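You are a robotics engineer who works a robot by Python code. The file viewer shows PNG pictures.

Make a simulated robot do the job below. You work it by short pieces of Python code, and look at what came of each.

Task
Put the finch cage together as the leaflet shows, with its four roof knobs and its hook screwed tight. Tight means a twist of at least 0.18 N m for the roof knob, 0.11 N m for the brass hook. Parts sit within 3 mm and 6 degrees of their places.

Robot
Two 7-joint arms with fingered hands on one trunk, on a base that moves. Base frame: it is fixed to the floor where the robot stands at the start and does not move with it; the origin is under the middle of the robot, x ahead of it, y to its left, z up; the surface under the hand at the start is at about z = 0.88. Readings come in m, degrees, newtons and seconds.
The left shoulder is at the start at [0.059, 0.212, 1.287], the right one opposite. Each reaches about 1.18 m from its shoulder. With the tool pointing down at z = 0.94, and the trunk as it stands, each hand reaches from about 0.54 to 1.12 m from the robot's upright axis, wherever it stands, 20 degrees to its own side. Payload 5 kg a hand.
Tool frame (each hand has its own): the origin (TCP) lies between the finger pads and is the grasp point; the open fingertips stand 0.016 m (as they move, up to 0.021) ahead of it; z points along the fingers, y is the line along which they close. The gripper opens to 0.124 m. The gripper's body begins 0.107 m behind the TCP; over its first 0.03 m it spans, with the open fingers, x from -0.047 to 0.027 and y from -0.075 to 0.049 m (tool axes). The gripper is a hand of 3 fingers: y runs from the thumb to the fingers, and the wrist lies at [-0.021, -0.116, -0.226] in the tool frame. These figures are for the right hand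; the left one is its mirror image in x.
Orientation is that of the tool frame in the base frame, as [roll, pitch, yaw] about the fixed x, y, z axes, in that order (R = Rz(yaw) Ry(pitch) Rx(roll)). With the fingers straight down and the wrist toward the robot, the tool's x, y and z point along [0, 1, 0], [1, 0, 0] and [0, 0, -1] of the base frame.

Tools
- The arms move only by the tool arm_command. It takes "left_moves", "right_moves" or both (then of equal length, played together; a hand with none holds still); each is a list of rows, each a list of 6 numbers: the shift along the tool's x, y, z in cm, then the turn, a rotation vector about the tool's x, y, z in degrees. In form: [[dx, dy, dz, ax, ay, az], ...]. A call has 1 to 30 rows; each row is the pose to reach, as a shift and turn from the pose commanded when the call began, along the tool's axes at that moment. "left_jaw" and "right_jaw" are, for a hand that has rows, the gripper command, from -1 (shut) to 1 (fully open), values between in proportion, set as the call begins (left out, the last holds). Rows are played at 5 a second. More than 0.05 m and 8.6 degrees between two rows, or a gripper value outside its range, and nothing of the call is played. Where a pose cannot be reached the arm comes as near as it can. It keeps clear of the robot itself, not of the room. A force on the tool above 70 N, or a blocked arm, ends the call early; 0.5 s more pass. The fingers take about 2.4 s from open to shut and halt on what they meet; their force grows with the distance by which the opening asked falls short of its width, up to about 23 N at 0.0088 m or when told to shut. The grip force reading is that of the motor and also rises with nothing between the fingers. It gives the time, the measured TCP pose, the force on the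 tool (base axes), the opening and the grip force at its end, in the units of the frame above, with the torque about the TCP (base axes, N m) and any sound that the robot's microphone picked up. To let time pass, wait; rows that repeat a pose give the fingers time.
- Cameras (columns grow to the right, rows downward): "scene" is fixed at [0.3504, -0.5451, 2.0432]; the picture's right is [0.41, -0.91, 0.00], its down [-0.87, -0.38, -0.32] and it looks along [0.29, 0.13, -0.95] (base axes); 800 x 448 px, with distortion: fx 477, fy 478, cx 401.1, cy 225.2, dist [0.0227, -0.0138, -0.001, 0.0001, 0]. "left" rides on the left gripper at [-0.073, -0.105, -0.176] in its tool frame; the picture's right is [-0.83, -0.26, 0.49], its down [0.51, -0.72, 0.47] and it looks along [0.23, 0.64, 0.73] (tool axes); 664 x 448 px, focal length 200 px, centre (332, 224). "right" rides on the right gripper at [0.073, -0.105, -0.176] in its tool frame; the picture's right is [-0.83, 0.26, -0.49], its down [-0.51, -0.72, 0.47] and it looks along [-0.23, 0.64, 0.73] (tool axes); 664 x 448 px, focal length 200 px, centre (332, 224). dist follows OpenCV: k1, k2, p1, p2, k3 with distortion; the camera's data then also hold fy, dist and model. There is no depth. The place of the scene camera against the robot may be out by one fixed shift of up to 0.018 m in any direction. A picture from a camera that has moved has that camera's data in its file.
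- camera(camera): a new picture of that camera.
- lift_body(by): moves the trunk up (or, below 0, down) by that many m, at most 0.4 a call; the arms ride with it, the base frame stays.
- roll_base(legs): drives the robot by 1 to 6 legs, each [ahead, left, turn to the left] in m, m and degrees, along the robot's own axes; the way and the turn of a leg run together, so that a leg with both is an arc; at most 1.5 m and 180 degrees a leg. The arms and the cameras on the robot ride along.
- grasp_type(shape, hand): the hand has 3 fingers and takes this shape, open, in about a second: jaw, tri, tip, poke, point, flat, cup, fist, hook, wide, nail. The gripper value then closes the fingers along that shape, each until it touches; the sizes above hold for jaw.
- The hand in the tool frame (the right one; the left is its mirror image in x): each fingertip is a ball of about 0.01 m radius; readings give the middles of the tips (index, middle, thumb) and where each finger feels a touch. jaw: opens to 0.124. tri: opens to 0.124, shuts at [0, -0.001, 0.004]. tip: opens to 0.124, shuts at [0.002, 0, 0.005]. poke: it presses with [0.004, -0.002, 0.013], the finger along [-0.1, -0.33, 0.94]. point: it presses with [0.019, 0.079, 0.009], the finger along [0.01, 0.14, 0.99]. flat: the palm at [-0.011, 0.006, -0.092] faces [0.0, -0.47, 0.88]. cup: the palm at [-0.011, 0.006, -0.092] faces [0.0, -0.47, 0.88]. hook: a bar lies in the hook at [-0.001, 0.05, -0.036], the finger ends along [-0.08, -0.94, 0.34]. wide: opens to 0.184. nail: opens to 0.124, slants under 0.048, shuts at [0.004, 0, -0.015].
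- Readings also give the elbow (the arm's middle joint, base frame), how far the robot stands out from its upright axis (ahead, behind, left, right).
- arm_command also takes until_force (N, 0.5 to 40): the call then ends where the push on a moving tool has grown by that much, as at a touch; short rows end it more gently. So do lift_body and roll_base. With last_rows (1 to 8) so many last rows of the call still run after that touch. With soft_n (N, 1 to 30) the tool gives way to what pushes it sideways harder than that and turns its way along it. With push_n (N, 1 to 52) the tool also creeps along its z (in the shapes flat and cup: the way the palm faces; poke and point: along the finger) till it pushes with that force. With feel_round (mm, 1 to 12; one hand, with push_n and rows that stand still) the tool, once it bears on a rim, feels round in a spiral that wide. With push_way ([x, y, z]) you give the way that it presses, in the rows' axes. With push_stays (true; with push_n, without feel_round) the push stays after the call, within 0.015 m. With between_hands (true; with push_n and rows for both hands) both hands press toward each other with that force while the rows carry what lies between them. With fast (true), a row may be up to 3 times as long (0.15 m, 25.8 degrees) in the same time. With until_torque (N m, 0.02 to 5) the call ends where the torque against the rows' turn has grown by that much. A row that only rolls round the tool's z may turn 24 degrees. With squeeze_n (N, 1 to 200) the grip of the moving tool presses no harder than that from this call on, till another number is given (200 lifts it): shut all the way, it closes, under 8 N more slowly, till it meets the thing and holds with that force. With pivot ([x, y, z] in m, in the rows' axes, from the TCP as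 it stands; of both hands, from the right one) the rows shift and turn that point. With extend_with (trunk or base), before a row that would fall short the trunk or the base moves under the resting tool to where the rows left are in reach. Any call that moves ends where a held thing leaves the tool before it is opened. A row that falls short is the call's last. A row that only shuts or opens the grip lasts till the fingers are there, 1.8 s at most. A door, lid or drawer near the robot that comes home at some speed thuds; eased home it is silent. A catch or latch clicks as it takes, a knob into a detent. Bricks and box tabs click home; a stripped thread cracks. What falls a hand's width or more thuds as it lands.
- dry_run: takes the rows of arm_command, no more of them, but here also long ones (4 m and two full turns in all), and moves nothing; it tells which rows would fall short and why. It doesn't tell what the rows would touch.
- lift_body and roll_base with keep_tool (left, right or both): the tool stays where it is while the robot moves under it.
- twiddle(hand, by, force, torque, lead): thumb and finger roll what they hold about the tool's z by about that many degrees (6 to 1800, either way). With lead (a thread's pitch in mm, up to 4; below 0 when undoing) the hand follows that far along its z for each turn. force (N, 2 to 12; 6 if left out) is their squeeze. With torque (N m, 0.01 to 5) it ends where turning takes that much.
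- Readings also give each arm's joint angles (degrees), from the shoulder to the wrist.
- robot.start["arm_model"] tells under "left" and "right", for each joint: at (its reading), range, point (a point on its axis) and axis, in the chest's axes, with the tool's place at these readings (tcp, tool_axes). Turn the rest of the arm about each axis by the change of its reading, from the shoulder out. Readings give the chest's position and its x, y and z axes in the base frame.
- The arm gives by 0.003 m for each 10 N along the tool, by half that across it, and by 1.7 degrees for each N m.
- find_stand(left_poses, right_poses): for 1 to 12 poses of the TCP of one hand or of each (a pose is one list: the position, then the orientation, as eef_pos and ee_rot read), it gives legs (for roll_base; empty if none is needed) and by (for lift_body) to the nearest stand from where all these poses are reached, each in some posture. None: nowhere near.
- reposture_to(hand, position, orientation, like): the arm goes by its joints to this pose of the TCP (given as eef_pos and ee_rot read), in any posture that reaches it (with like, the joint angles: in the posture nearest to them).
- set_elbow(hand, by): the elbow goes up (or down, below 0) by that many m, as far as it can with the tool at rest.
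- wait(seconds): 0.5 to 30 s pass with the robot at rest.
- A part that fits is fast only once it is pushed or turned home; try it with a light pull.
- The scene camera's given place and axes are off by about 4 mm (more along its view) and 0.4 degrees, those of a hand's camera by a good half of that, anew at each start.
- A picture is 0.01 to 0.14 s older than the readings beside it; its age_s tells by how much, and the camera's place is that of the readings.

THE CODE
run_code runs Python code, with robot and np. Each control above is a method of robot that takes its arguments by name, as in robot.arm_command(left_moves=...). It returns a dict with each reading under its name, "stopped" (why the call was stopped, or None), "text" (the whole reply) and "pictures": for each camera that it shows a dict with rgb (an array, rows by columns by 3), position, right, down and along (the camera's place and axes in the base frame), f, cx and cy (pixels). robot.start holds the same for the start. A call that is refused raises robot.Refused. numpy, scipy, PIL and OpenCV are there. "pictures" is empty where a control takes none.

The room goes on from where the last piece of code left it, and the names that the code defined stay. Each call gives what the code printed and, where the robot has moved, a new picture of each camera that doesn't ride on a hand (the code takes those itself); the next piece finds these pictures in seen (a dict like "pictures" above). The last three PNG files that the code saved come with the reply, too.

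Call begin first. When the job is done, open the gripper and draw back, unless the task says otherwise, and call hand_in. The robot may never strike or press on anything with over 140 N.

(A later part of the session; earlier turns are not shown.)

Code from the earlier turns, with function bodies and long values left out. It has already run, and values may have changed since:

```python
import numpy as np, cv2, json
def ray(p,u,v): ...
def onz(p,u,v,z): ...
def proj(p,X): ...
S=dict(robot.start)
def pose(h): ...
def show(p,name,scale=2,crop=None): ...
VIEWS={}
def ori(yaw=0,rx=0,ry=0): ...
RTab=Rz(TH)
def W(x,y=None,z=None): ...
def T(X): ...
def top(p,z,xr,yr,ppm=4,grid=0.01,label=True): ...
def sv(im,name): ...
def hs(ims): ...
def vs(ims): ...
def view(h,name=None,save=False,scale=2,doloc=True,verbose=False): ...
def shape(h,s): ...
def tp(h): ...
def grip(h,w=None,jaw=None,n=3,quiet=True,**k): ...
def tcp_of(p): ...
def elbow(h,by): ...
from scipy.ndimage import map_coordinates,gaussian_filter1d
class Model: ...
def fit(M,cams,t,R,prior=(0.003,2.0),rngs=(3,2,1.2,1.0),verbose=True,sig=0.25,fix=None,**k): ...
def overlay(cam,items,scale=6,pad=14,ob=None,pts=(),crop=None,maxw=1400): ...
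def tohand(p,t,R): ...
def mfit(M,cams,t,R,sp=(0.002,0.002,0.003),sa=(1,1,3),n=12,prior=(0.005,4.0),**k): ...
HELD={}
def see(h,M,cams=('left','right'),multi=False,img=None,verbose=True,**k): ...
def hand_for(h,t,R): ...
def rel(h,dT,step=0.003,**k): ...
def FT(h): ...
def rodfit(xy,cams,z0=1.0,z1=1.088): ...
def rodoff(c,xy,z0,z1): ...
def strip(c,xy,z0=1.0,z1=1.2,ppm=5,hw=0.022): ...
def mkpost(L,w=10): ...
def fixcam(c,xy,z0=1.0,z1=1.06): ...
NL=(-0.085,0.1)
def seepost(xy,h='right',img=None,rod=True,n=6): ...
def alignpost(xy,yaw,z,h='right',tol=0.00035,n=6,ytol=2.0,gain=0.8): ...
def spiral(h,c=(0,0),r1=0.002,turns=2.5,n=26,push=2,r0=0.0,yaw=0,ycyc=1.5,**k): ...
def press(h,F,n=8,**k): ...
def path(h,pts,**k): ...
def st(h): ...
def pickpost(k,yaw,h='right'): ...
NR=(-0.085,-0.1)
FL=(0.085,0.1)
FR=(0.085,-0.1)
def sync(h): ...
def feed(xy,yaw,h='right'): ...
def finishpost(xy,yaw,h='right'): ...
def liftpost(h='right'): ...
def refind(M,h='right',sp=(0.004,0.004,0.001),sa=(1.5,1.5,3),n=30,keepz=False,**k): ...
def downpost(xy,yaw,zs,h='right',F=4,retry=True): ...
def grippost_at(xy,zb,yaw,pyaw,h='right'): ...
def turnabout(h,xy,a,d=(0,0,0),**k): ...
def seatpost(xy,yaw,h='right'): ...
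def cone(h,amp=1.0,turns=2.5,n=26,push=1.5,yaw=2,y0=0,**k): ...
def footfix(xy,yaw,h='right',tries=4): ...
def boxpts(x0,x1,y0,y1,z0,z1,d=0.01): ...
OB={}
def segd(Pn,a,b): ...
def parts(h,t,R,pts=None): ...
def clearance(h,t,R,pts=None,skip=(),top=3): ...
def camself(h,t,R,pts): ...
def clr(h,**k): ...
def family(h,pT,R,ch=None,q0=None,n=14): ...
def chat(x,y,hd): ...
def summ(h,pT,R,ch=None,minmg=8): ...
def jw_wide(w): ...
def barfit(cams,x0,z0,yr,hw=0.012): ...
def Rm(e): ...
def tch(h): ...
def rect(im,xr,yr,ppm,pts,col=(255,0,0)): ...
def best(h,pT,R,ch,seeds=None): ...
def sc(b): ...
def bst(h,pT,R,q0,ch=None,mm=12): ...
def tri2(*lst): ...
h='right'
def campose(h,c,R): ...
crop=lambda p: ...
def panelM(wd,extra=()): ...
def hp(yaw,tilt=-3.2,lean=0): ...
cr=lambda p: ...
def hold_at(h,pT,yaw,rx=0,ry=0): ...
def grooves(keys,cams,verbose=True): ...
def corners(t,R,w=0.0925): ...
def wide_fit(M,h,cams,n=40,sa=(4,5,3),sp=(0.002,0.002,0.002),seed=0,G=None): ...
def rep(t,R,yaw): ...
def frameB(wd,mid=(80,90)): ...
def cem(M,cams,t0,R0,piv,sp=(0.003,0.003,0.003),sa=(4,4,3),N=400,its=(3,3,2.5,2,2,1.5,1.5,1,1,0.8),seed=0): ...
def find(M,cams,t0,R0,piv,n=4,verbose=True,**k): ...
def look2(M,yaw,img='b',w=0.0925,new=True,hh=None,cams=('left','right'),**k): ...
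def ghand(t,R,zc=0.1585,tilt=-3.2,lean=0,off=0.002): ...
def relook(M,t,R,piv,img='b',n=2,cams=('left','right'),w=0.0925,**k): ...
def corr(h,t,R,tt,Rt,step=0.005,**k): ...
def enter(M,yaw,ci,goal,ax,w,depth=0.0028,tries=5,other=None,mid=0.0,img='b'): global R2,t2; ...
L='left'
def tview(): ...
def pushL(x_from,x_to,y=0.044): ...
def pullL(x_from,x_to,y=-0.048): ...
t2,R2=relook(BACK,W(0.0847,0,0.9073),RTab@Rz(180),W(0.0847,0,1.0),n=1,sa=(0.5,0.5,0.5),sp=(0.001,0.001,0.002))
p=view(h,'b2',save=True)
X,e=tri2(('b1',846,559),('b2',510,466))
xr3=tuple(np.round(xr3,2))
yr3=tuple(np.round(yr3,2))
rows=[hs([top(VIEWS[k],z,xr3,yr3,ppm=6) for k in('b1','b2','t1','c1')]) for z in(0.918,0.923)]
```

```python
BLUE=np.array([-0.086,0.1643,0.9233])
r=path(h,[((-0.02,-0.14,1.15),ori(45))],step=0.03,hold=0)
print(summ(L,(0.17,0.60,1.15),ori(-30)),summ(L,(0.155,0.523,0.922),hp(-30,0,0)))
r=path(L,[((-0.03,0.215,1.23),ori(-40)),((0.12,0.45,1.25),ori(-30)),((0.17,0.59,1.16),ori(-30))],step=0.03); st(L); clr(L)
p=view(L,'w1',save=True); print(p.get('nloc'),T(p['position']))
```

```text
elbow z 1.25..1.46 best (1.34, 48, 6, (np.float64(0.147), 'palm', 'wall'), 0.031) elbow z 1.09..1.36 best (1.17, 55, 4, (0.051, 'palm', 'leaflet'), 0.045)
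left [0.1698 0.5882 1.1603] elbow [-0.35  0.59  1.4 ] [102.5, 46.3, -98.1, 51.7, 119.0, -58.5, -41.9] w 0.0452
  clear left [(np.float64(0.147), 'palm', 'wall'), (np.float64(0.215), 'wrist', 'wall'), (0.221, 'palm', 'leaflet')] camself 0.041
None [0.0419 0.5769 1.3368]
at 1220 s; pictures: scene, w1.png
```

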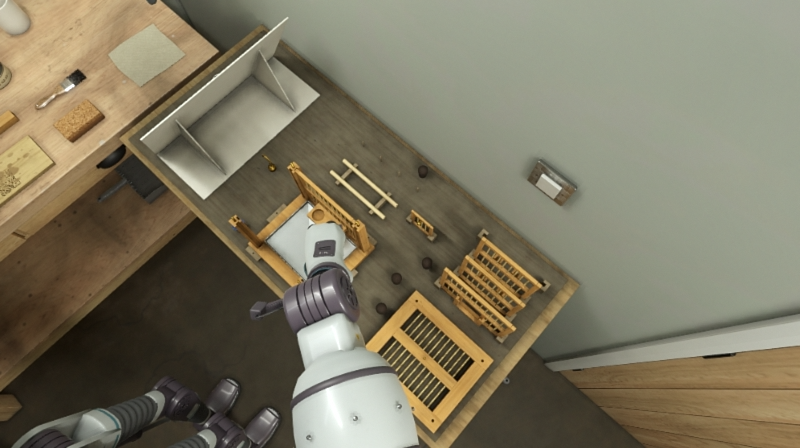

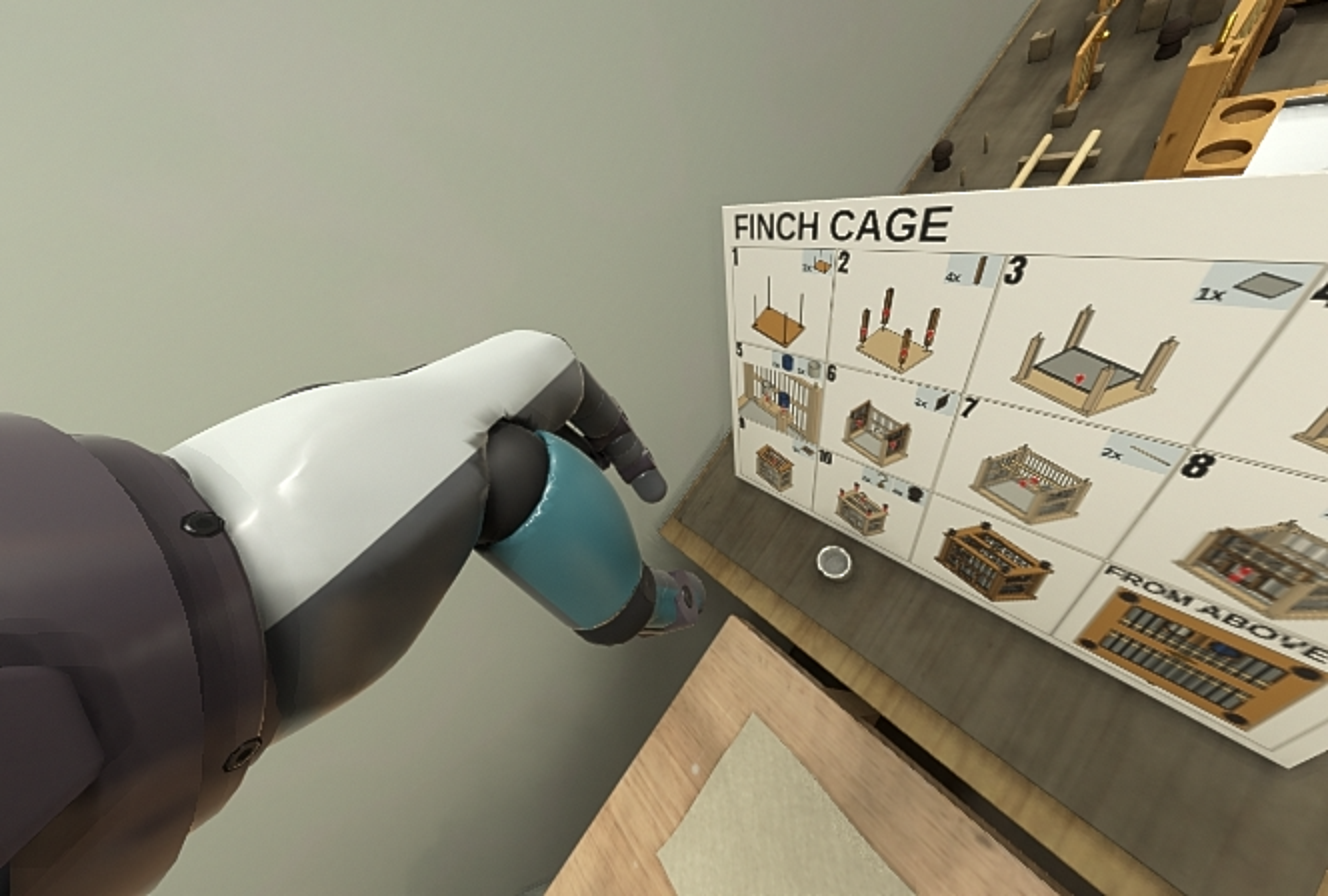

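```python
def rimfit(cams,c0,z,r=0.0142,rng=0.004):
    """centre of a bright ring at height z"""
    out=[]
    for p in cams:
        a=np.linspace(0,2*np.pi,48,endpoint=False); g=p['rgb'].astype(np.float32).sum(2); best=None; c=np.array(c0[:2],float)
        for st_,n in((0.0005,int(rng/0.0005)),(0.0001,5)):
            D=np.array([[i,j] for i in range(-n,n+1) for j in range(-n,n+1)])*st_; sc_=0
            for rr,wt in((r,1),(r+0.0026,-0.5),(r-0.0026,-0.5)):
                P=(c+D)[:,None]+rr*np.stack([np.cos(a),np.sin(a)],1)[None]; X=np.c_[P.reshape(-1,2),np.full(P.size//2,z)]@RTab.T+W(0,0,0)
                uv=proj(p,X)-0.5; sc_=sc_+wt*map_coordinates(g,[uv[:,1],uv[:,0]],order=1).reshape(len(D),-1)
            s=np.clip(sc_,-30,60).mean(1); c=c+D[s.argmax()]
        out.append((c,s.max()))
    return out
print(onz(VIEWS['w1'],834/2,562/2,0.9233) if False else '')
o,d=ray(VIEWS['w1'],834/2,562/2); X=T(o+d*(0.9233-o[2])/d[2]); print(X,rimfit([VIEWS['w1'],VIEWS['l.png']],X,0.9233,rng=0.006), rimfit([VIEWS['b1'],VIEWS['b2']],BLUE,0.9233))
def hsph(h,t,R,shape='tip',w=0.04):
    m=np.array([1 if h=='right' else -1,1,1]); e=(w-0.04)/2
    ch=[[((0.002,0.030+e,0.004),.0105),((0.004,0.0425+e,-0.009),.011),((0.008,0.05+e*0.7,-0.04),.012),((0.017,0.04,-0.10),.013)],
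        [((0,-0.031-e,0.004),.0105),((0.002,-0.044-e*0.9,-0.019),.013),((0.005,-0.052-e*0.5,-0.062),.017),((0.008,-0.035,-0.11),.022)]]
    if shape=='tip': ch.append([((-0.02,0.04,-0.10),.013),((-0.016,0.036,-0.04),.012),((-0.014,0.005,-0.038),.011),((-0.013,-0.005,-0.056),.01)])
    else: ch.append([((-0.016,0.030+e,0.005),.0105),((-0.016,0.045+e,-0.009),.011),((-0.017,0.06+e*0.7,-0.04),.012),((-0.02,0.04,-0.10),.013)])
    ch+=[[((x,0.03,-0.103),.016),((x,-0.05,-0.15),.018)] for x in(0.014,-0.02)]
    ch+=[[((-0.012,-0.06,-0.16),.04),((-0.021,-0.116,-0.226),.058)],[((0.0755,-0.112,-0.183),.024),((0.0,-0.08,-0.18),.012)]]
    P=[];r=[];nm=[]
    for ci,c in enumerate(ch):
        for (a,ra),(b,rb) in zip(c[:-1],c[1:]):
            for s in np.linspace(0,1,7): P.append(np.array(a)*(1-s)+np.array(b)*s); r.append(ra*(1-s)+rb*s); nm.append(['index','thumb','middle','palmA','palmB','wrist','cam'][ci])
    return np.array([T(t+R@(p*m)) for p in P]),np.array(r),nm
BOX={'back':([0.0815,-0.0925,0.907],[0.0885,0.0925,1.0725]),'shelf':([0.042,-0.0475,0.938],[0.082,0.0475,0.9518])}
for n_,k in dict(NL=NL,NR=NR,FL=FL,FR=FR).items():
    BOX[n_]=([k[0]-0.01,k[1]-0.01,0.9],[k[0]+0.01,k[1]+0.01,1.0735]); BOX['rod'+n_]=([k[0]-0.002,k[1]-0.002,0.9],[k[0]+0.002,k[1]+0.002,1.097])
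def hclr(h,pT,R,shape='tip',w=0.04,top=4,skip=()):
    P,r,nm=hsph(h,W(pT),R,shape,w); out={}
    def add(d,o):
        for i in range(len(d)): out[nm[i],o]=min(out.get((nm[i],o),9),round(float(d[i]),4))
    for o,(a,b) in BOX.items():
        if o not in skip: add(np.linalg.norm(np.maximum(0,np.maximum(np.array(a)-P,P-np.array(b))),axis=1)-r,o)
    A=np.array([0.492,0.8933]);B=np.array([0.346,1.165]); s=np.clip(((P[:,1:]-A)@(B-A))/((B-A)@(B-A)),0,1); dx=np.maximum(0,np.maximum(-0.1-P[:,0],P[:,0]-0.333))
    add(np.hypot(np.linalg.norm(P[:,1:]-(A+s[:,None]*(B-A)),axis=1),dx)-r-0.002,'leaflet'); add(0.376-P[:,0]-r,'wall')
    return sorted([(v,)+k for k,v in out.items()])[:top]
def cupR(h,yaw,lean): return hp(yaw,0,lean if h=='left' else -lean)
for ln in(15,20,25):
    R=cupR(L,-90,-ln); print(ln,'place',(RTab.T@R)[:,2].round(2),hclr(L,(0.061-0.001,0.026,0.972),R,skip=('shelf',)))
```

```text
[0.1557 0.523  0.9233] [(array([0.1551, 0.5226]), np.float32(60.0)), (array([0.1556, 0.5219]), np.float32(58.696228))] [(array([-0.086 ,  0.1643]), np.float32(53.293934)), (array([-0.0858,  0.1641]), np.float32(52.626892))]
15 place [-0.26 -0.   -0.97] [(-0.0188, 'thumb', 'back'), (-0.012, 'middle', 'back'), (-0.0072, 'palmA', 'back'), (-0.0044, 'thumb', 'FL')]
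20 place [-0.34 -0.   -0.94] [(-0.0212, 'thumb', 'back'), (-0.0149, 'palmA', 'back'), (-0.0118, 'middle', 'back'), (-0.0097, 'index', 'back')]
25 place [-0.42 -0.   -0.91] [(-0.0187, 'thumb', 'back'), (-0.0137, 'palmA', 'back'), (-0.013, 'index', 'back'), (-0.0108, 'middle', 'back')]
at 1220 s; pictures: none, as the robot has not moved
```

```python
WHITE=np.array([0.1553,0.5224,0.9233])
def tcp_for(c,R): return T(W(c)-R@[0,0,0.004])
for ln in(15,20,25):
    R=cupR(L,-90,ln); pT=tcp_for((0.061,0.026,0.967),R); print(ln,'L place',hclr(L,pT,R,skip=('shelf',)),summ(L,pT,R))
    R=cupR(h,90,ln); pT=tcp_for((0.061,-0.026,0.967),R); print(ln,'R place',hclr(h,pT,R,skip=('shelf',)),summ(h,pT,R))
for ln in(15,20):
  for yw in(-20,-30,-40,-50):
    R=cupR(L,yw,ln); pT=tcp_for(WHITE-[0,0,0.005],R); print(ln,yw,'L pick',hclr(L,pT,R,w=0.044,top=3),summ(L,pT,R))
  for yw in(20,40):
    R=cupR(h,yw,ln); pT=tcp_for(BLUE-[0,0,0.005],R); print(ln,yw,'R pick',hclr(h,pT,R,w=0.044,top=3),summ(h,pT,R))
```

```text
15 L place [(0.0044, 'middle', 'back'), (0.01, 'thumb', 'back'), (0.0119, 'index', 'back'), (0.013, 'palmB', 'back')] elbow z 1.33..1.45 best (1.33, 40, 3, (0.009, 'palm', 'backc'), 0.07)
15 R place [(0.0044, 'middle', 'back'), (0.01, 'thumb', 'back'), (0.0119, 'index', 'back'), (0.013, 'palmB', 'back')] elbow z 1.06..1.46 best (1.06, 41, 6, (0.009, 'palm', 'backc'), 0.012)
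20 L place [(0.0085, 'middle', 'back'), (0.01, 'thumb', 'back'), (0.0119, 'index', 'back'), (0.018, 'thumb', 'FL')] elbow z 1.09..1.47 best (1.33, 41, 3, (0.015, 'cam', 'postNL'), 0.078)
20 R place [(0.0085, 'middle', 'back'), (0.01, 'thumb', 'back'), (0.0119, 'index', 'back'), (0.018, 'thumb', 'FR')] elbow z 1.06..1.43 best (1.06, 38, 4, (0.015, 'cam', 'postNR'), 0.017)
25 L place [(0.01, 'thumb', 'back'), (0.0118, 'index', 'back'), (0.0121, 'cam', 'rodNL'), (0.0126, 'middle', 'back')] elbow z 1.03..1.48 best (1.03, 38, 2, (0.009, 'cam', 'postNL'), 0.001)
25 R place [(0.01, 'thumb', 'back'), (0.0118, 'index', 'back'), (0.0121, 'cam', 'rodNR'), (0.0126, 'middle', 'back')] elbow z 1.06..1.45 best (1.06, 35, 4, (0.009, 'cam', 'postNR'), 0.023)
15 -20 L pick [(0.0117, 'index', 'leaflet'), (0.0222, 'cam', 'leaflet'), (0.0247, 'palmA', 'leaflet')] elbow z 1.03..1.38 best (1.05, 47, 2, (0.02, 'cam', 'leaflet'), 0.039)
15 -30 L pick [(0.006, 'index', 'leaflet'), (0.0232, 'palmA', 'leaflet'), (0.0339, 'middle', 'leaflet')] elbow z 1.04..1.39 best (1.05, 46, 6, (0.028, 'palm', 'leaflet'), 0.022)
15 -40 L pick [(0.001, 'index', 'leaflet'), (0.023, 'palmA', 'leaflet'), (0.0291, 'middle', 'leaflet')] elbow z 1.06..1.39 best (1.06, 43, 6, (0.027, 'palm', 'leaflet'), 0.006)
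15 -50 L pick [(-0.0031, 'index', 'leaflet'), (0.0242, 'palmA', 'leaflet'), (0.0247, 'middle', 'leaflet')] elbow z 1.1..1.36 best (1.1, 45, 6, (0.027, 'palm', 'leaflet'), 0.004)
15 20 R pick [(0.0378, 'thumb', 'NL'), (0.0425, 'middle', 'NL'), (0.0457, 'wrist', 'NL')] elbow z 1.01..1.48 best (1.34, 29, 3, (0.041, 'palm', 'postNL'), 0.161)
15 40 R pick [(0.0264, 'thumb', 'NL'), (0.0294, 'wrist', 'NL'), (0.0369, 'palmB', 'NL')] elbow z 1.01..1.48 best (1.07, 27, 4, (0.031, 'palm', 'postNL'), 0.126)
20 -20 L pick [(0.0056, 'cam', 'leaflet'), (0.0087, 'index', 'leaflet'), (0.0157, 'palmA', 'leaflet')] none; best (1.04, 46, 2, (0.004, 'cam', 'leaflet'), 0.041)
20 -30 L pick [(0.003, 'index', 'leaflet'), (0.0148, 'palmA', 'leaflet'), (0.03, 'cam', 'leaflet')] elbow z 1.02..1.37 best (1.04, 47, 2, (0.02, 'palm', 'leaflet'), 0.025)
20 -40 L pick [(-0.0014, 'index', 'leaflet'), (0.0154, 'palmA', 'leaflet'), (0.0264, 'middle', 'leaflet')] elbow z 1.05..1.4 best (1.05, 46, 6, (0.02, 'palm', 'leaflet'), 0.011)
20 -50 L pick [(-0.0046, 'index', 'leaflet'), (0.0175, 'palmA', 'leaflet'), (0.0225, 'middle', 'leaflet')] elbow z 1.09..1.36 best (1.09, 48, 6, (0.02, 'palm', 'leaflet'), 0.011)
20 20 R pick [(0.0378, 'thumb', 'NL'), (0.0461, 'middle', 'NL'), (0.0487, 'thumb', 'rodNL')] elbow z 1.02..1.43 best (1.35, 26, 3, (0.053, 'palm', 'postNL'), 0.16)
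20 40 R pick [(0.0264, 'thumb', 'NL'), (0.0372, 'thumb', 'rodNL'), (0.0427, 'wrist', 'NL')] elbow z 1.02..1.43 best (1.21, 28, 4, (0.034, 'fore', 'postNR'), 0.146)
at 1220 s; pictures: none, as the robot has not moved
```

```python
RW=cupR(L,-20,17); pW=tcp_for(WHITE-[0,0,0.005],RW); print(hclr(L,pW,RW,w=0.044))
sync(L); grip(L,w=0.044,n=1)
r=path(L,[(pW+[0,0.03,0.16],RW),(pW+[0,0.004,0.05],RW)],step=0.02); st(L); clr(L); print(hclr(L,tp(L),pose(L)[1]))
p=view(L,'w2',save=True); c=rimfit([p],WHITE,0.9233); print(c,p.get('nloc'),S['left_fingertips'])
```

```text
[(0.011, 'index', 'leaflet'), (0.0155, 'cam', 'leaflet'), (0.0211, 'palmA', 'leaflet'), (0.0361, 'thumb', 'leaflet')]
left [0.1539 0.5272 0.9703] elbow [-0.37  0.6   1.37] [100.5, 47.6, -117.7, 75.7, 75.3, -28.9, 7.1] w 0.0447
  clear left [(0.042, 'cam', 'leaflet'), (0.055, 'palm', 'leaflet'), (0.057, 'cam', 'gusset')] camself 0.11
[(0.0392, 'index', 'leaflet'), (0.044, 'cam', 'leaflet'), (0.049, 'palmA', 'leaflet'), (0.0635, 'thumb', 'leaflet')]
[(array([0.156 , 0.5199]), np.float32(59.86034))] None [[-0.0016, 0.0312, 0.0047], [0.0127, -0.004, -0.0569], [-0.0002, -0.033, 0.0037]]
at 1223 s; pictures: scene, w2.png
```

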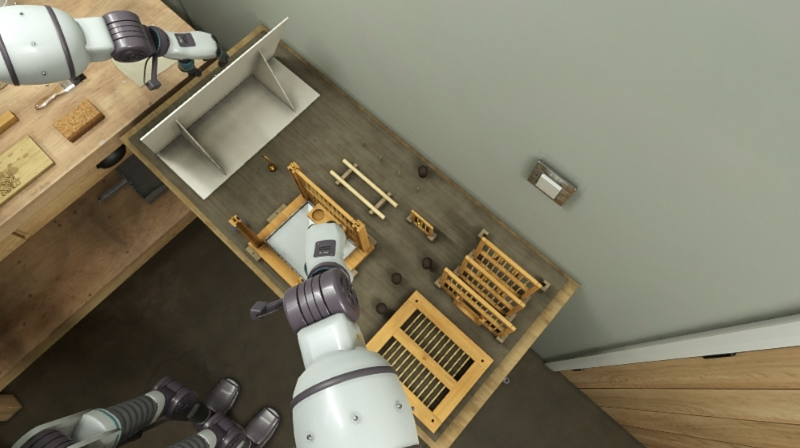

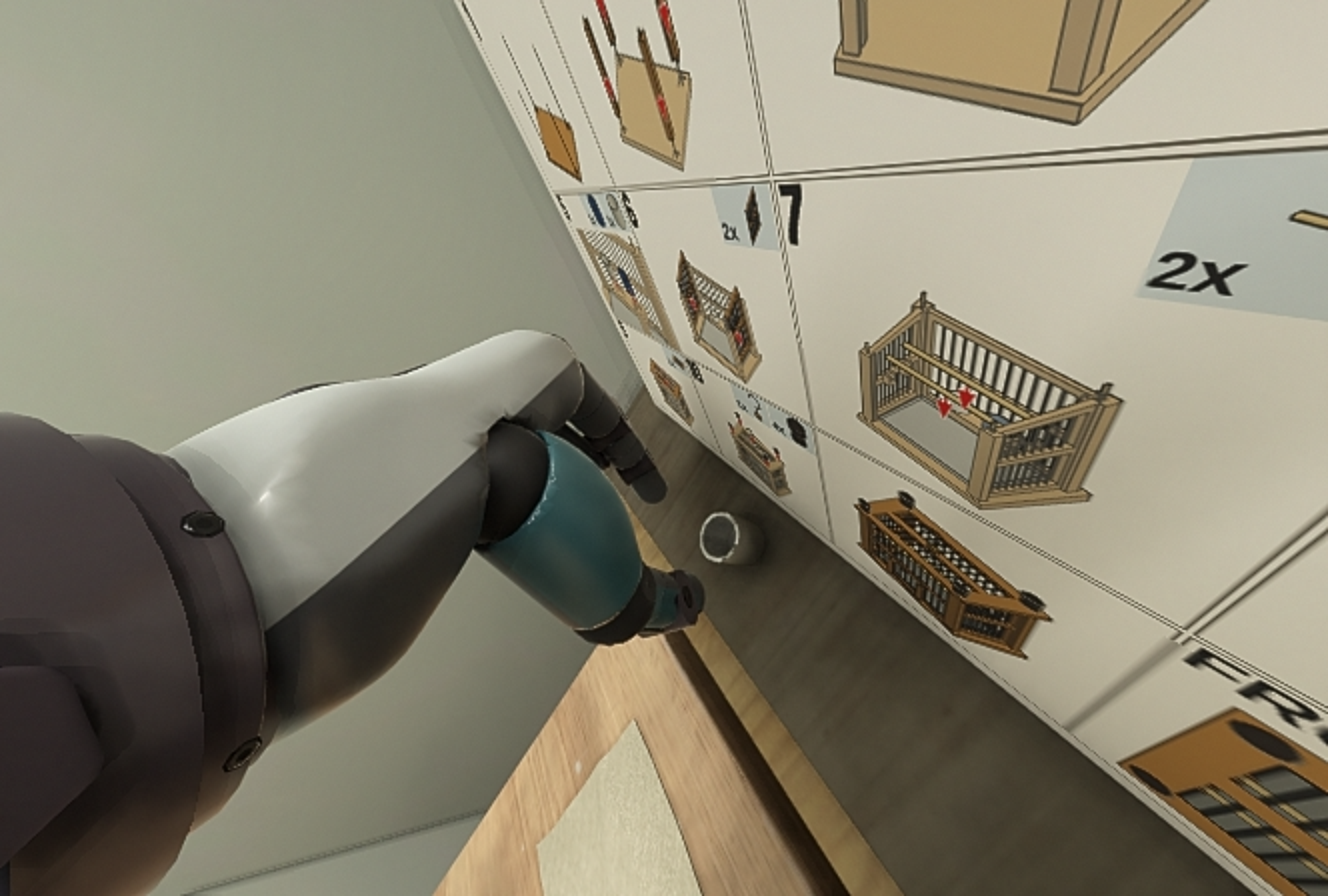

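```python
WHITE=np.array([0.1556,0.5212,0.9233]); pW=tcp_for(WHITE-[0,0,0.006],RW)
def cuprel(hh,c0,z,name='cupv'):
    p=view(hh,name); c,s=rimfit([p],c0,z)[0]; th,Rh=tcp_of(p); f=np.array(S[hh+'_fingertips']); mid=th+Rh@((f[0]+f[2])/2)
    print('  cup',c,round(float(s)),'tips mid',T(mid),'diff',np.round((np.r_[c,z]-T(mid))*1000,1),p.get('nloc')); return np.r_[c,z]-T(mid)
r=path(L,[(pW+[0,0.001,0.02],RW)],step=0.006,until_force=3); st(L); d1=cuprel(L,WHITE,0.9233)
r=rel(L,(d1[0]*0.7,d1[1]*0.7,d1[2]-0.006),step=0.003,until_force=2.5,hold=3,quiet=True); st(L); tch(L); d2=cuprel(L,WHITE,0.9233)
show(VIEWS['cupv'],'l',2); print(hclr(L,tp(L),pose(L)[1]))
```

```text
left [0.1527 0.5225 0.9415] elbow [-0.36  0.6   1.36] [98.6, 46.4, -118.4, 74.6, 73.0, -26.7, 9.6] w 0.0447
  cup [0.155  0.5205] 60 tips mid [0.1534 0.5217 0.9354] diff [  1.6  -1.2 -12.1] None
left [0.1555 0.5215 0.923 ] elbow [-0.35  0.59  1.35] [97.1, 45.4, -119.0, 72.9, 72.7, -25.1, 10.1] w 0.0447
  w 0.0447 F 0.1 tips [[-0.0016, 0.0312, 0.0047], [0.0127, -0.004, -0.0569], [-0.0002, -0.033, 0.0037]] touch None force [0.08, -0.13, 0.13] [-0.04, 0.01, -0.03]
  cup [0.1545 0.5212] 60 tips mid [0.154  0.5218 0.9169] diff [ 0.5 -0.6  6.4] None
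[(0.0119, 'index', 'leaflet'), (0.016, 'cam', 'leaflet'), (0.0215, 'palmA', 'leaflet'), (0.0361, 'thumb', 'leaflet')]
at 1227 s; pictures: scene, l.png
```

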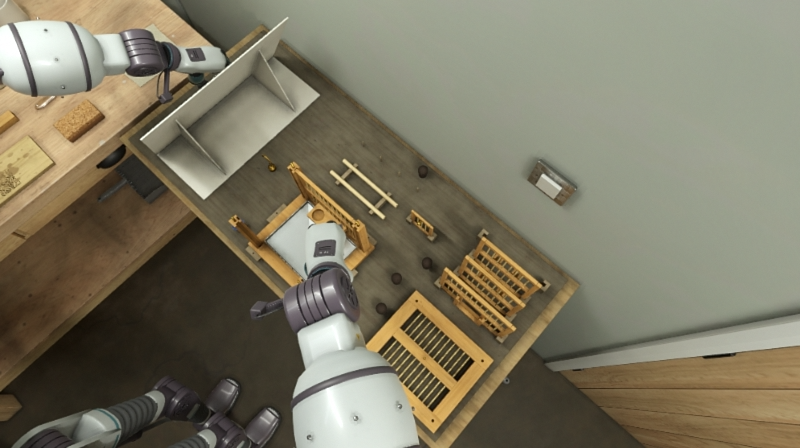

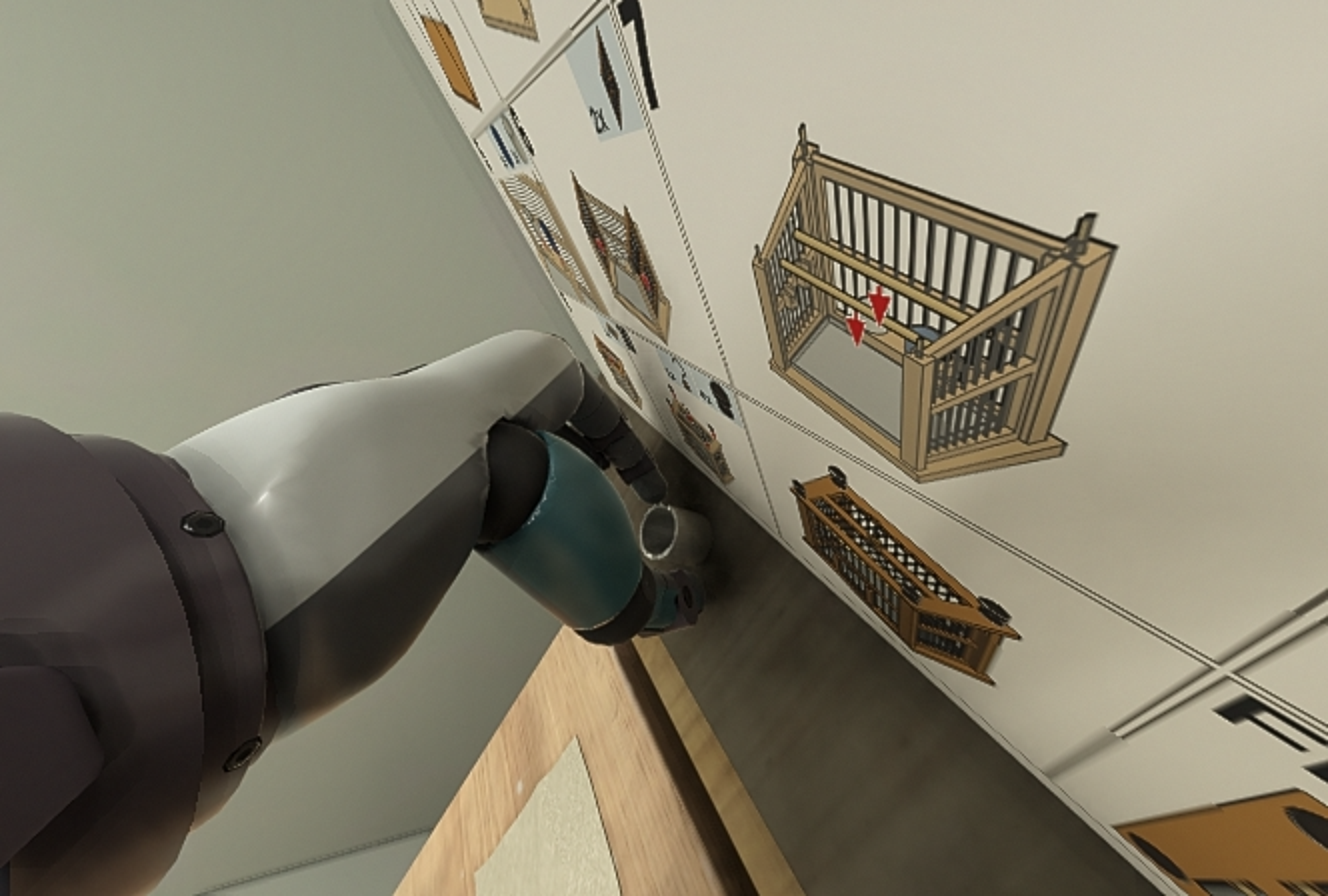

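```python
r=grip(L,jaw=-1,n=8,squeeze_n=7); tch(L); st(L)
p0=view(L)
r=rel(L,(0,0.002,0.025),step=0.005,hold=2,quiet=True); tch(L)
p1=view(L)
cr2=lambda p,x0=300,y0=235:cv2.resize(p['rgb'][y0:y0+75,x0:x0+75],None,fx=7,fy=7,interpolation=cv2.INTER_CUBIC)
sv(hs([cr2(p0),cr2(p1)]),'a')
```

```text
w 0.0275 F 6.5 tips [[-0.0017, 0.0215, 0.0055], [0.0133, -0.0018, -0.0705], [-0.0009, -0.0235, 0.0032]] touch [[-0.0021, 0.0154, 0.005], None, [0.0004, -0.0151, 0.0035]] force [0.07, 0.03, 0.06] [-0.01, -0.01, -0.01]
left [0.1556 0.5214 0.923 ] elbow [-0.35  0.59  1.35] [97.1, 45.4, -119.0, 72.9, 72.6, -25.1, 10.1] w 0.0275
  w 0.0275 F 7.1 tips [[-0.0017, 0.0215, 0.0055], [0.0133, -0.0018, -0.0705], [-0.0009, -0.0235, 0.0032]] touch [[-0.0026, 0.0148, 0.0044], None, [-0.0005, -0.0145, 0.0029]] force [-0.26, 0.53, 0.09] [0.0, -0.02, -0.02]
at 1232 s; pictures: scene, a.png
```

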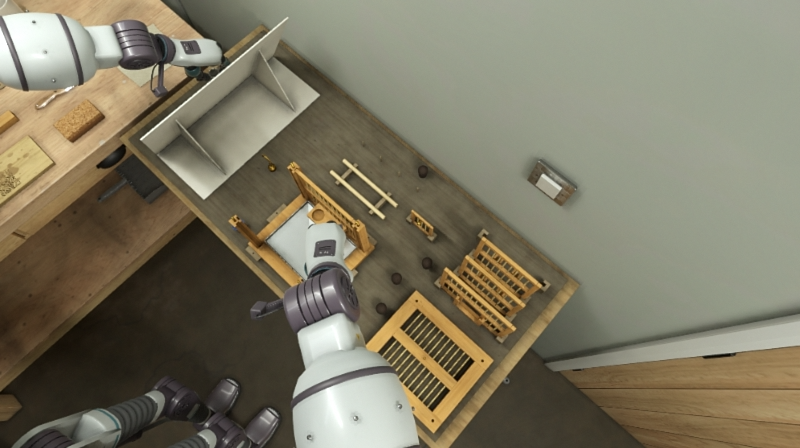

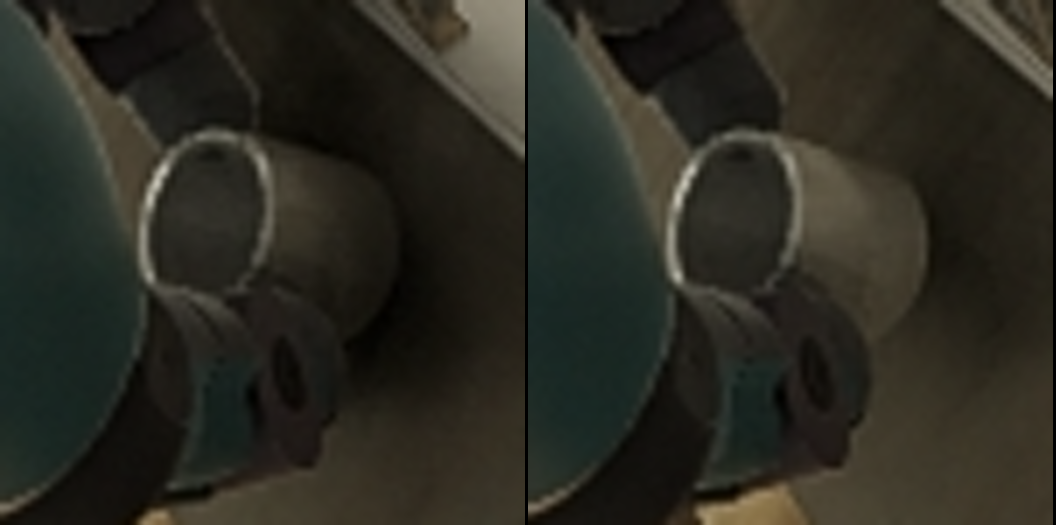

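```python
class Rev(Model):
    """solid of revolution: circles [(r,z,n1,n2)] with normals as (radial,axial); sides [(r0,z0,r1,z1)]"""
    def __init__(s,circles,sides,ds=0.002):
        P=[];D=[];N=[]; s.boxes=[];s.extra=[]
        for r,z,n1,n2 in circles:
            for a in np.linspace(0,2*np.pi,max(12,int(2*np.pi*r/1000/ds)),endpoint=False):
                u=np.array([np.cos(a),np.sin(a),0]); P.append(u*r/1000+[0,0,z/1000]); D.append([-u[1],u[0],0]); N.append([u*n[0]+[0,0,n[1]] for n in(n1,n2)])
        s.nc=len(P); K=72
        for r0,z0,r1,z1 in sides:
            Ln=np.hypot(r1-r0,z1-z0); nr,nz=(z1-z0)/Ln,-(r1-r0)/Ln
            for a in np.linspace(0,2*np.pi,K,endpoint=False):
                U=lambda a:np.array([np.cos(a),np.sin(a),0]); u=U(a)
                for q in (np.arange(max(1,int(Ln/1000/ds)))+0.5)/max(1,int(Ln/1000/ds)):
                    P.append((u*(r0+(r1-r0)*q)+[0,0,z0+(z1-z0)*q])/1000); D.append((u*(r1-r0)+[0,0,z1-z0])/Ln); N.append([U(a+sg*np.pi/K)*nr+[0,0,nz] for sg in(1,-1)])
        s.p,s.d,s.n=np.array(P),np.array(D),np.array(N); s.mask=None
    def vis(s,cam,t,R):
        c=R.T@(cam['position']-t); v=c-s.p; v/=np.linalg.norm(v,axis=1)[:,None]; f=np.einsum('nkj,nj->nk',s.n,v)
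        m=f.max(1)>0; m[s.nc:]&=f[s.nc:].min(1)<0
        X=s.p@R.T+t; m&=((X-cam['position'])@cam['along'])>0.02
        uv=proj(cam,X); H,Wd=cam['rgb'].shape[:2]; m&=(uv[:,0]>4)&(uv[:,0]<Wd-4)&(uv[:,1]>4)&(uv[:,1]<H-4)
        if s.mask is not None: m&=s.mask(cam,X)
        return m,f
CUP=Rev([(15,0,(1,0),(0,-1)),(15,30,(1,0),(0,1)),(13,30,(-1,0),(0,1))],[(15,0,15,30)])
pl=p1; th,Rh=tcp_of(pl); t3,R3=fit(CUP,[pl],W(WHITE[0],WHITE[1]+0.002,0.8933+0.025),RTab,need=None,minG=3,prior=(0.002,1.0)); HELD[L]=tohand(pl,t3,R3); print(HELD[L][0])
im0=overlay(pl,[(CUP,t3,R3)],ob=fit.ob[0],scale=9)
r=path(L,[(tp(L)+[0,0.01,0.1],RW),((0.13,0.50,1.23),RW),((0.05,0.25,1.23),cupR(L,-55,17))],step=0.03,hold=0); st(L); tch(L)
Ro=ori(30); pO=campose(h,(0.0,-0.17,1.18),Ro); print(pO,hclr(h,pO,Ro,'jaw',0.02))
r=path(h,[((0.11,-0.18,1.14),Ro),(pO,Ro)],step=0.025); st(h); clr(h)
p=view(h,'r',save=True); print(p.get('nloc'))
xr3=(0.04,0.09); yr3=(-0.05,0.05)
sv(vs([im0,hs([top(c,0.9515,xr3,yr3,ppm=8) for c in(p,VIEWS['c1'])])]),'a')
```

```text
fit n [127] med 0.17 d [ 4.8  4.8 -5.7] [1.67 0.66 0.07] sd [0.49 0.3  0.53] [0.4  0.43 1.  ]
[-0.0046  0.0031  0.0349]
left [0.0491 0.2535 1.2308] elbow [-0.39  0.6   1.49] [120.0, 49.0, -108.3, 105.8, 94.0, -45.6, -12.4] w 0.0273
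  w 0.0273 F 6.9 tips [[-0.0017, 0.0215, 0.0055], [0.0133, -0.0018, -0.0705], [-0.0009, -0.0235, 0.0032]] touch [[-0.0019, 0.0147, 0.005], None, [0.0001, -0.0148, 0.0029]] force None [0.03, 0.02, -0.02]
[ 0.1274 -0.1807  1.004 ] [(0.0593, 'palmA', 'FR'), (0.06, 'index', 'FR'), (0.0612, 'palmA', 'rodFR'), (0.0671, 'index', 'rodFR')]
right [ 0.1288 -0.1781  1.0038] elbow [-0.25 -0.55  1.4 ] [107.8, 59.4, -121.0, 101.6, 68.1, -33.8, 35.7] w 0.0216
  clear right [(0.058, 'palm', 'postFR'), (0.077, 'palm', 'backc'), (0.095, 'palm', 'front')] camself 0.128
3
at 1239 s; pictures: scene, r.png, a.png
```

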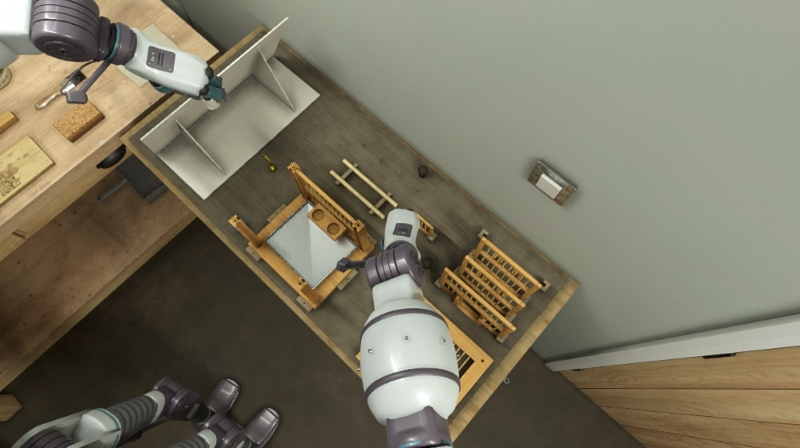

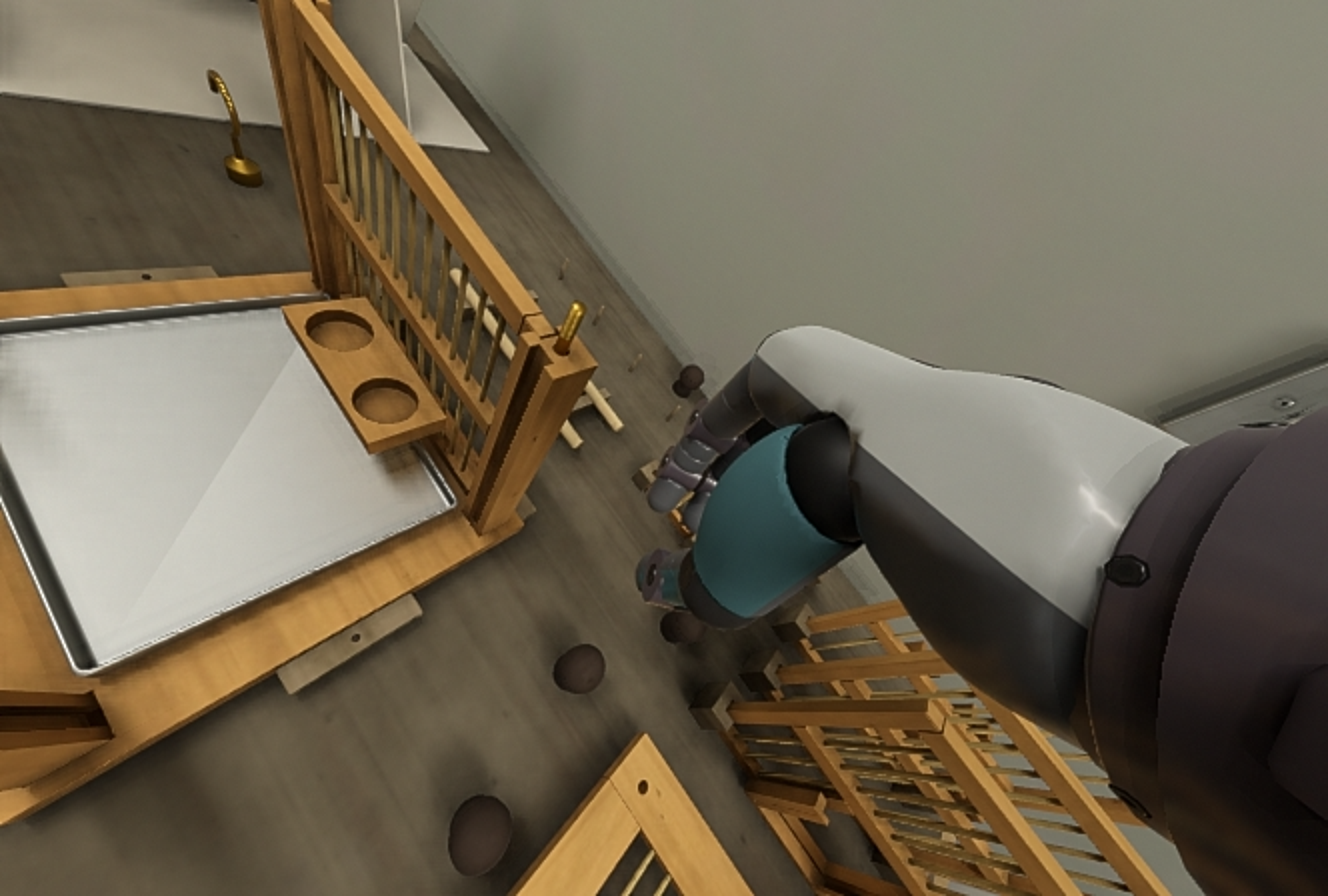

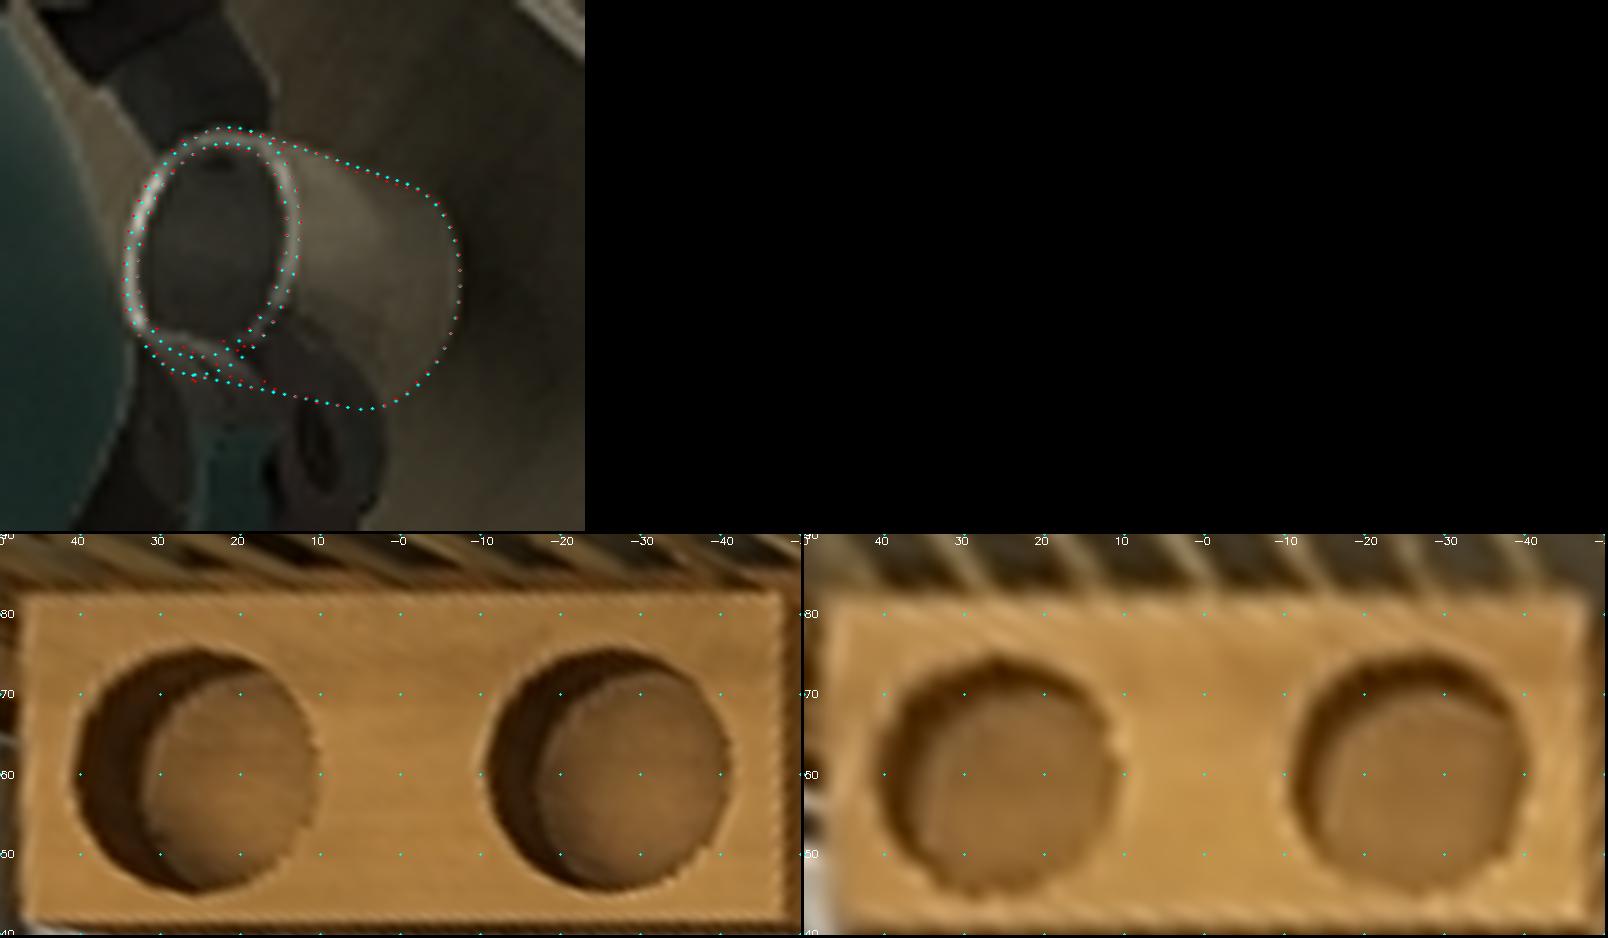

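```python
RP=cupR(L,-90,17); RECL=np.array([0.0603,0.0255,0.9515]); RECR=np.array([0.0603,-0.0263,0.9515])
pP=tcp_for(RECL+[0,0,0.024+0.013],RP); print(pP,hclr(L,pP,RP,w=0.028),hclr(L,pP-[0,0,0.022],RP,w=0.036,skip=('shelf',)))
r=path(L,[((0.02,0.1,1.19),cupR(L,-80,17)),((0.035,0.0255,1.13),RP),((0.04,0.0255,1.03),RP),(pP,RP)],step=0.02,hold=2); st(L); clr(L); tch(L)
see.ps={c:view(c) for c in('left','right')}; cl=list(see.ps.values()); print([c.get('nloc') for c in cl])
t0_=W(RECL+[0,0,0.013])
for rr,hh in((15,30),(14.5,30),(14.5,29),(14,29),(14.5,28)):
    M=Rev([(rr,0,(1,0),(0,-1)),(rr,hh,(1,0),(0,1)),(rr-2,hh,(-1,0),(0,1))],[(rr,0,rr,hh)])
    t3,R3=mfit(M,cl,t0_,RTab,sp=(0.0015,0.0015,0.002),sa=(2,2,0.1),n=8,need=None,minG=4); print(rr,hh,T(t3),(RTab.T@R3)[:,2])
sv(hs([overlay(c,[(M,t3,R3)],ob=o,scale=9,pad=25,maxw=800) for c,o in zip(cl,fit.ob)]),'a')
```

```text
[0.0591 0.0255 0.9923] [(0.0068, 'middle', 'back'), (0.0107, 'thumb', 'back'), (0.0126, 'index', 'back'), (0.0218, 'thumb', 'FL')] [(0.0068, 'middle', 'back'), (0.0107, 'thumb', 'back'), (0.0126, 'index', 'back'), (0.0174, 'palmB', 'back')]
left [0.0562 0.0272 0.9939] elbow [-0.25  0.47  1.34] [95.8, 27.2, -105.8, 92.8, 101.6, -34.6, -48.3] w 0.026
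  clear left [(0.022, 'palm', 'backc'), (0.037, 'cam', 'postNL'), (0.045, 'fore', 'leaflet')] camself 0.072
  w 0.026 F 7.0 tips [[-0.0017, 0.0215, 0.0055], [0.0133, -0.0018, -0.0705], [0.0001, -0.0235, 0.0045]] touch [[-0.0017, 0.0134, 0.0056], None, [0.0005, -0.0155, 0.005]] force [0.05, -0.61, -0.36] [0.0, 0.0, 0.0]
[4, 4]
  score 78.8  fit n [109, 75] med 0.13 d [ 0. -0. -0.] [-0.02 -0.04  0.38] sd [0.13 0.15 0.12] [0.33 0.27 1.51]
15 30 [0.0589 0.0245 0.9625] [0.0529 0.0207 0.9984]
  score 78.2  fit n [109, 76] med 0.15 d [-0.  0.  0.] [ 0.01  0.02 -0.38] sd [0.13 0.16 0.12] [0.39 0.27 4.03]
14.5 30 [0.0577 0.0255 0.964 ] [0.0477 0.0214 0.9986]
  score 72.6  fit n [113, 76] med 0.2 d [-0.   0.1  0.1] [-0.18  0.05 -0.36] sd [0.12 0.16 0.11] [0.42 0.33 3.9 ]
14.5 29 [0.0573 0.0264 0.9653] [-0.004  -0.0162  0.9999]
  score 66.0  fit n [109, 79] med 0.2 d [-0.3  0.2  0.2] [ 0.13  0.4  -0.59] sd [0.15 0.17 0.11] [0.39 0.4  4.11]
14 29 [0.0561 0.0272 0.9653] [ 0.0415 -0.0666  0.9969]
  score 78.9  fit n [116, 76] med 0.16 d [-0.  0.  0.] [-0.15 -0.12  0.26] sd [0.12 0.14 0.1 ] [0.38 0.32 1.42]
14.5 28 [0.0562 0.0277 0.9659] [ 0.047  -0.0983  0.994 ]
at 1245 s; pictures: scene, a.png
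```

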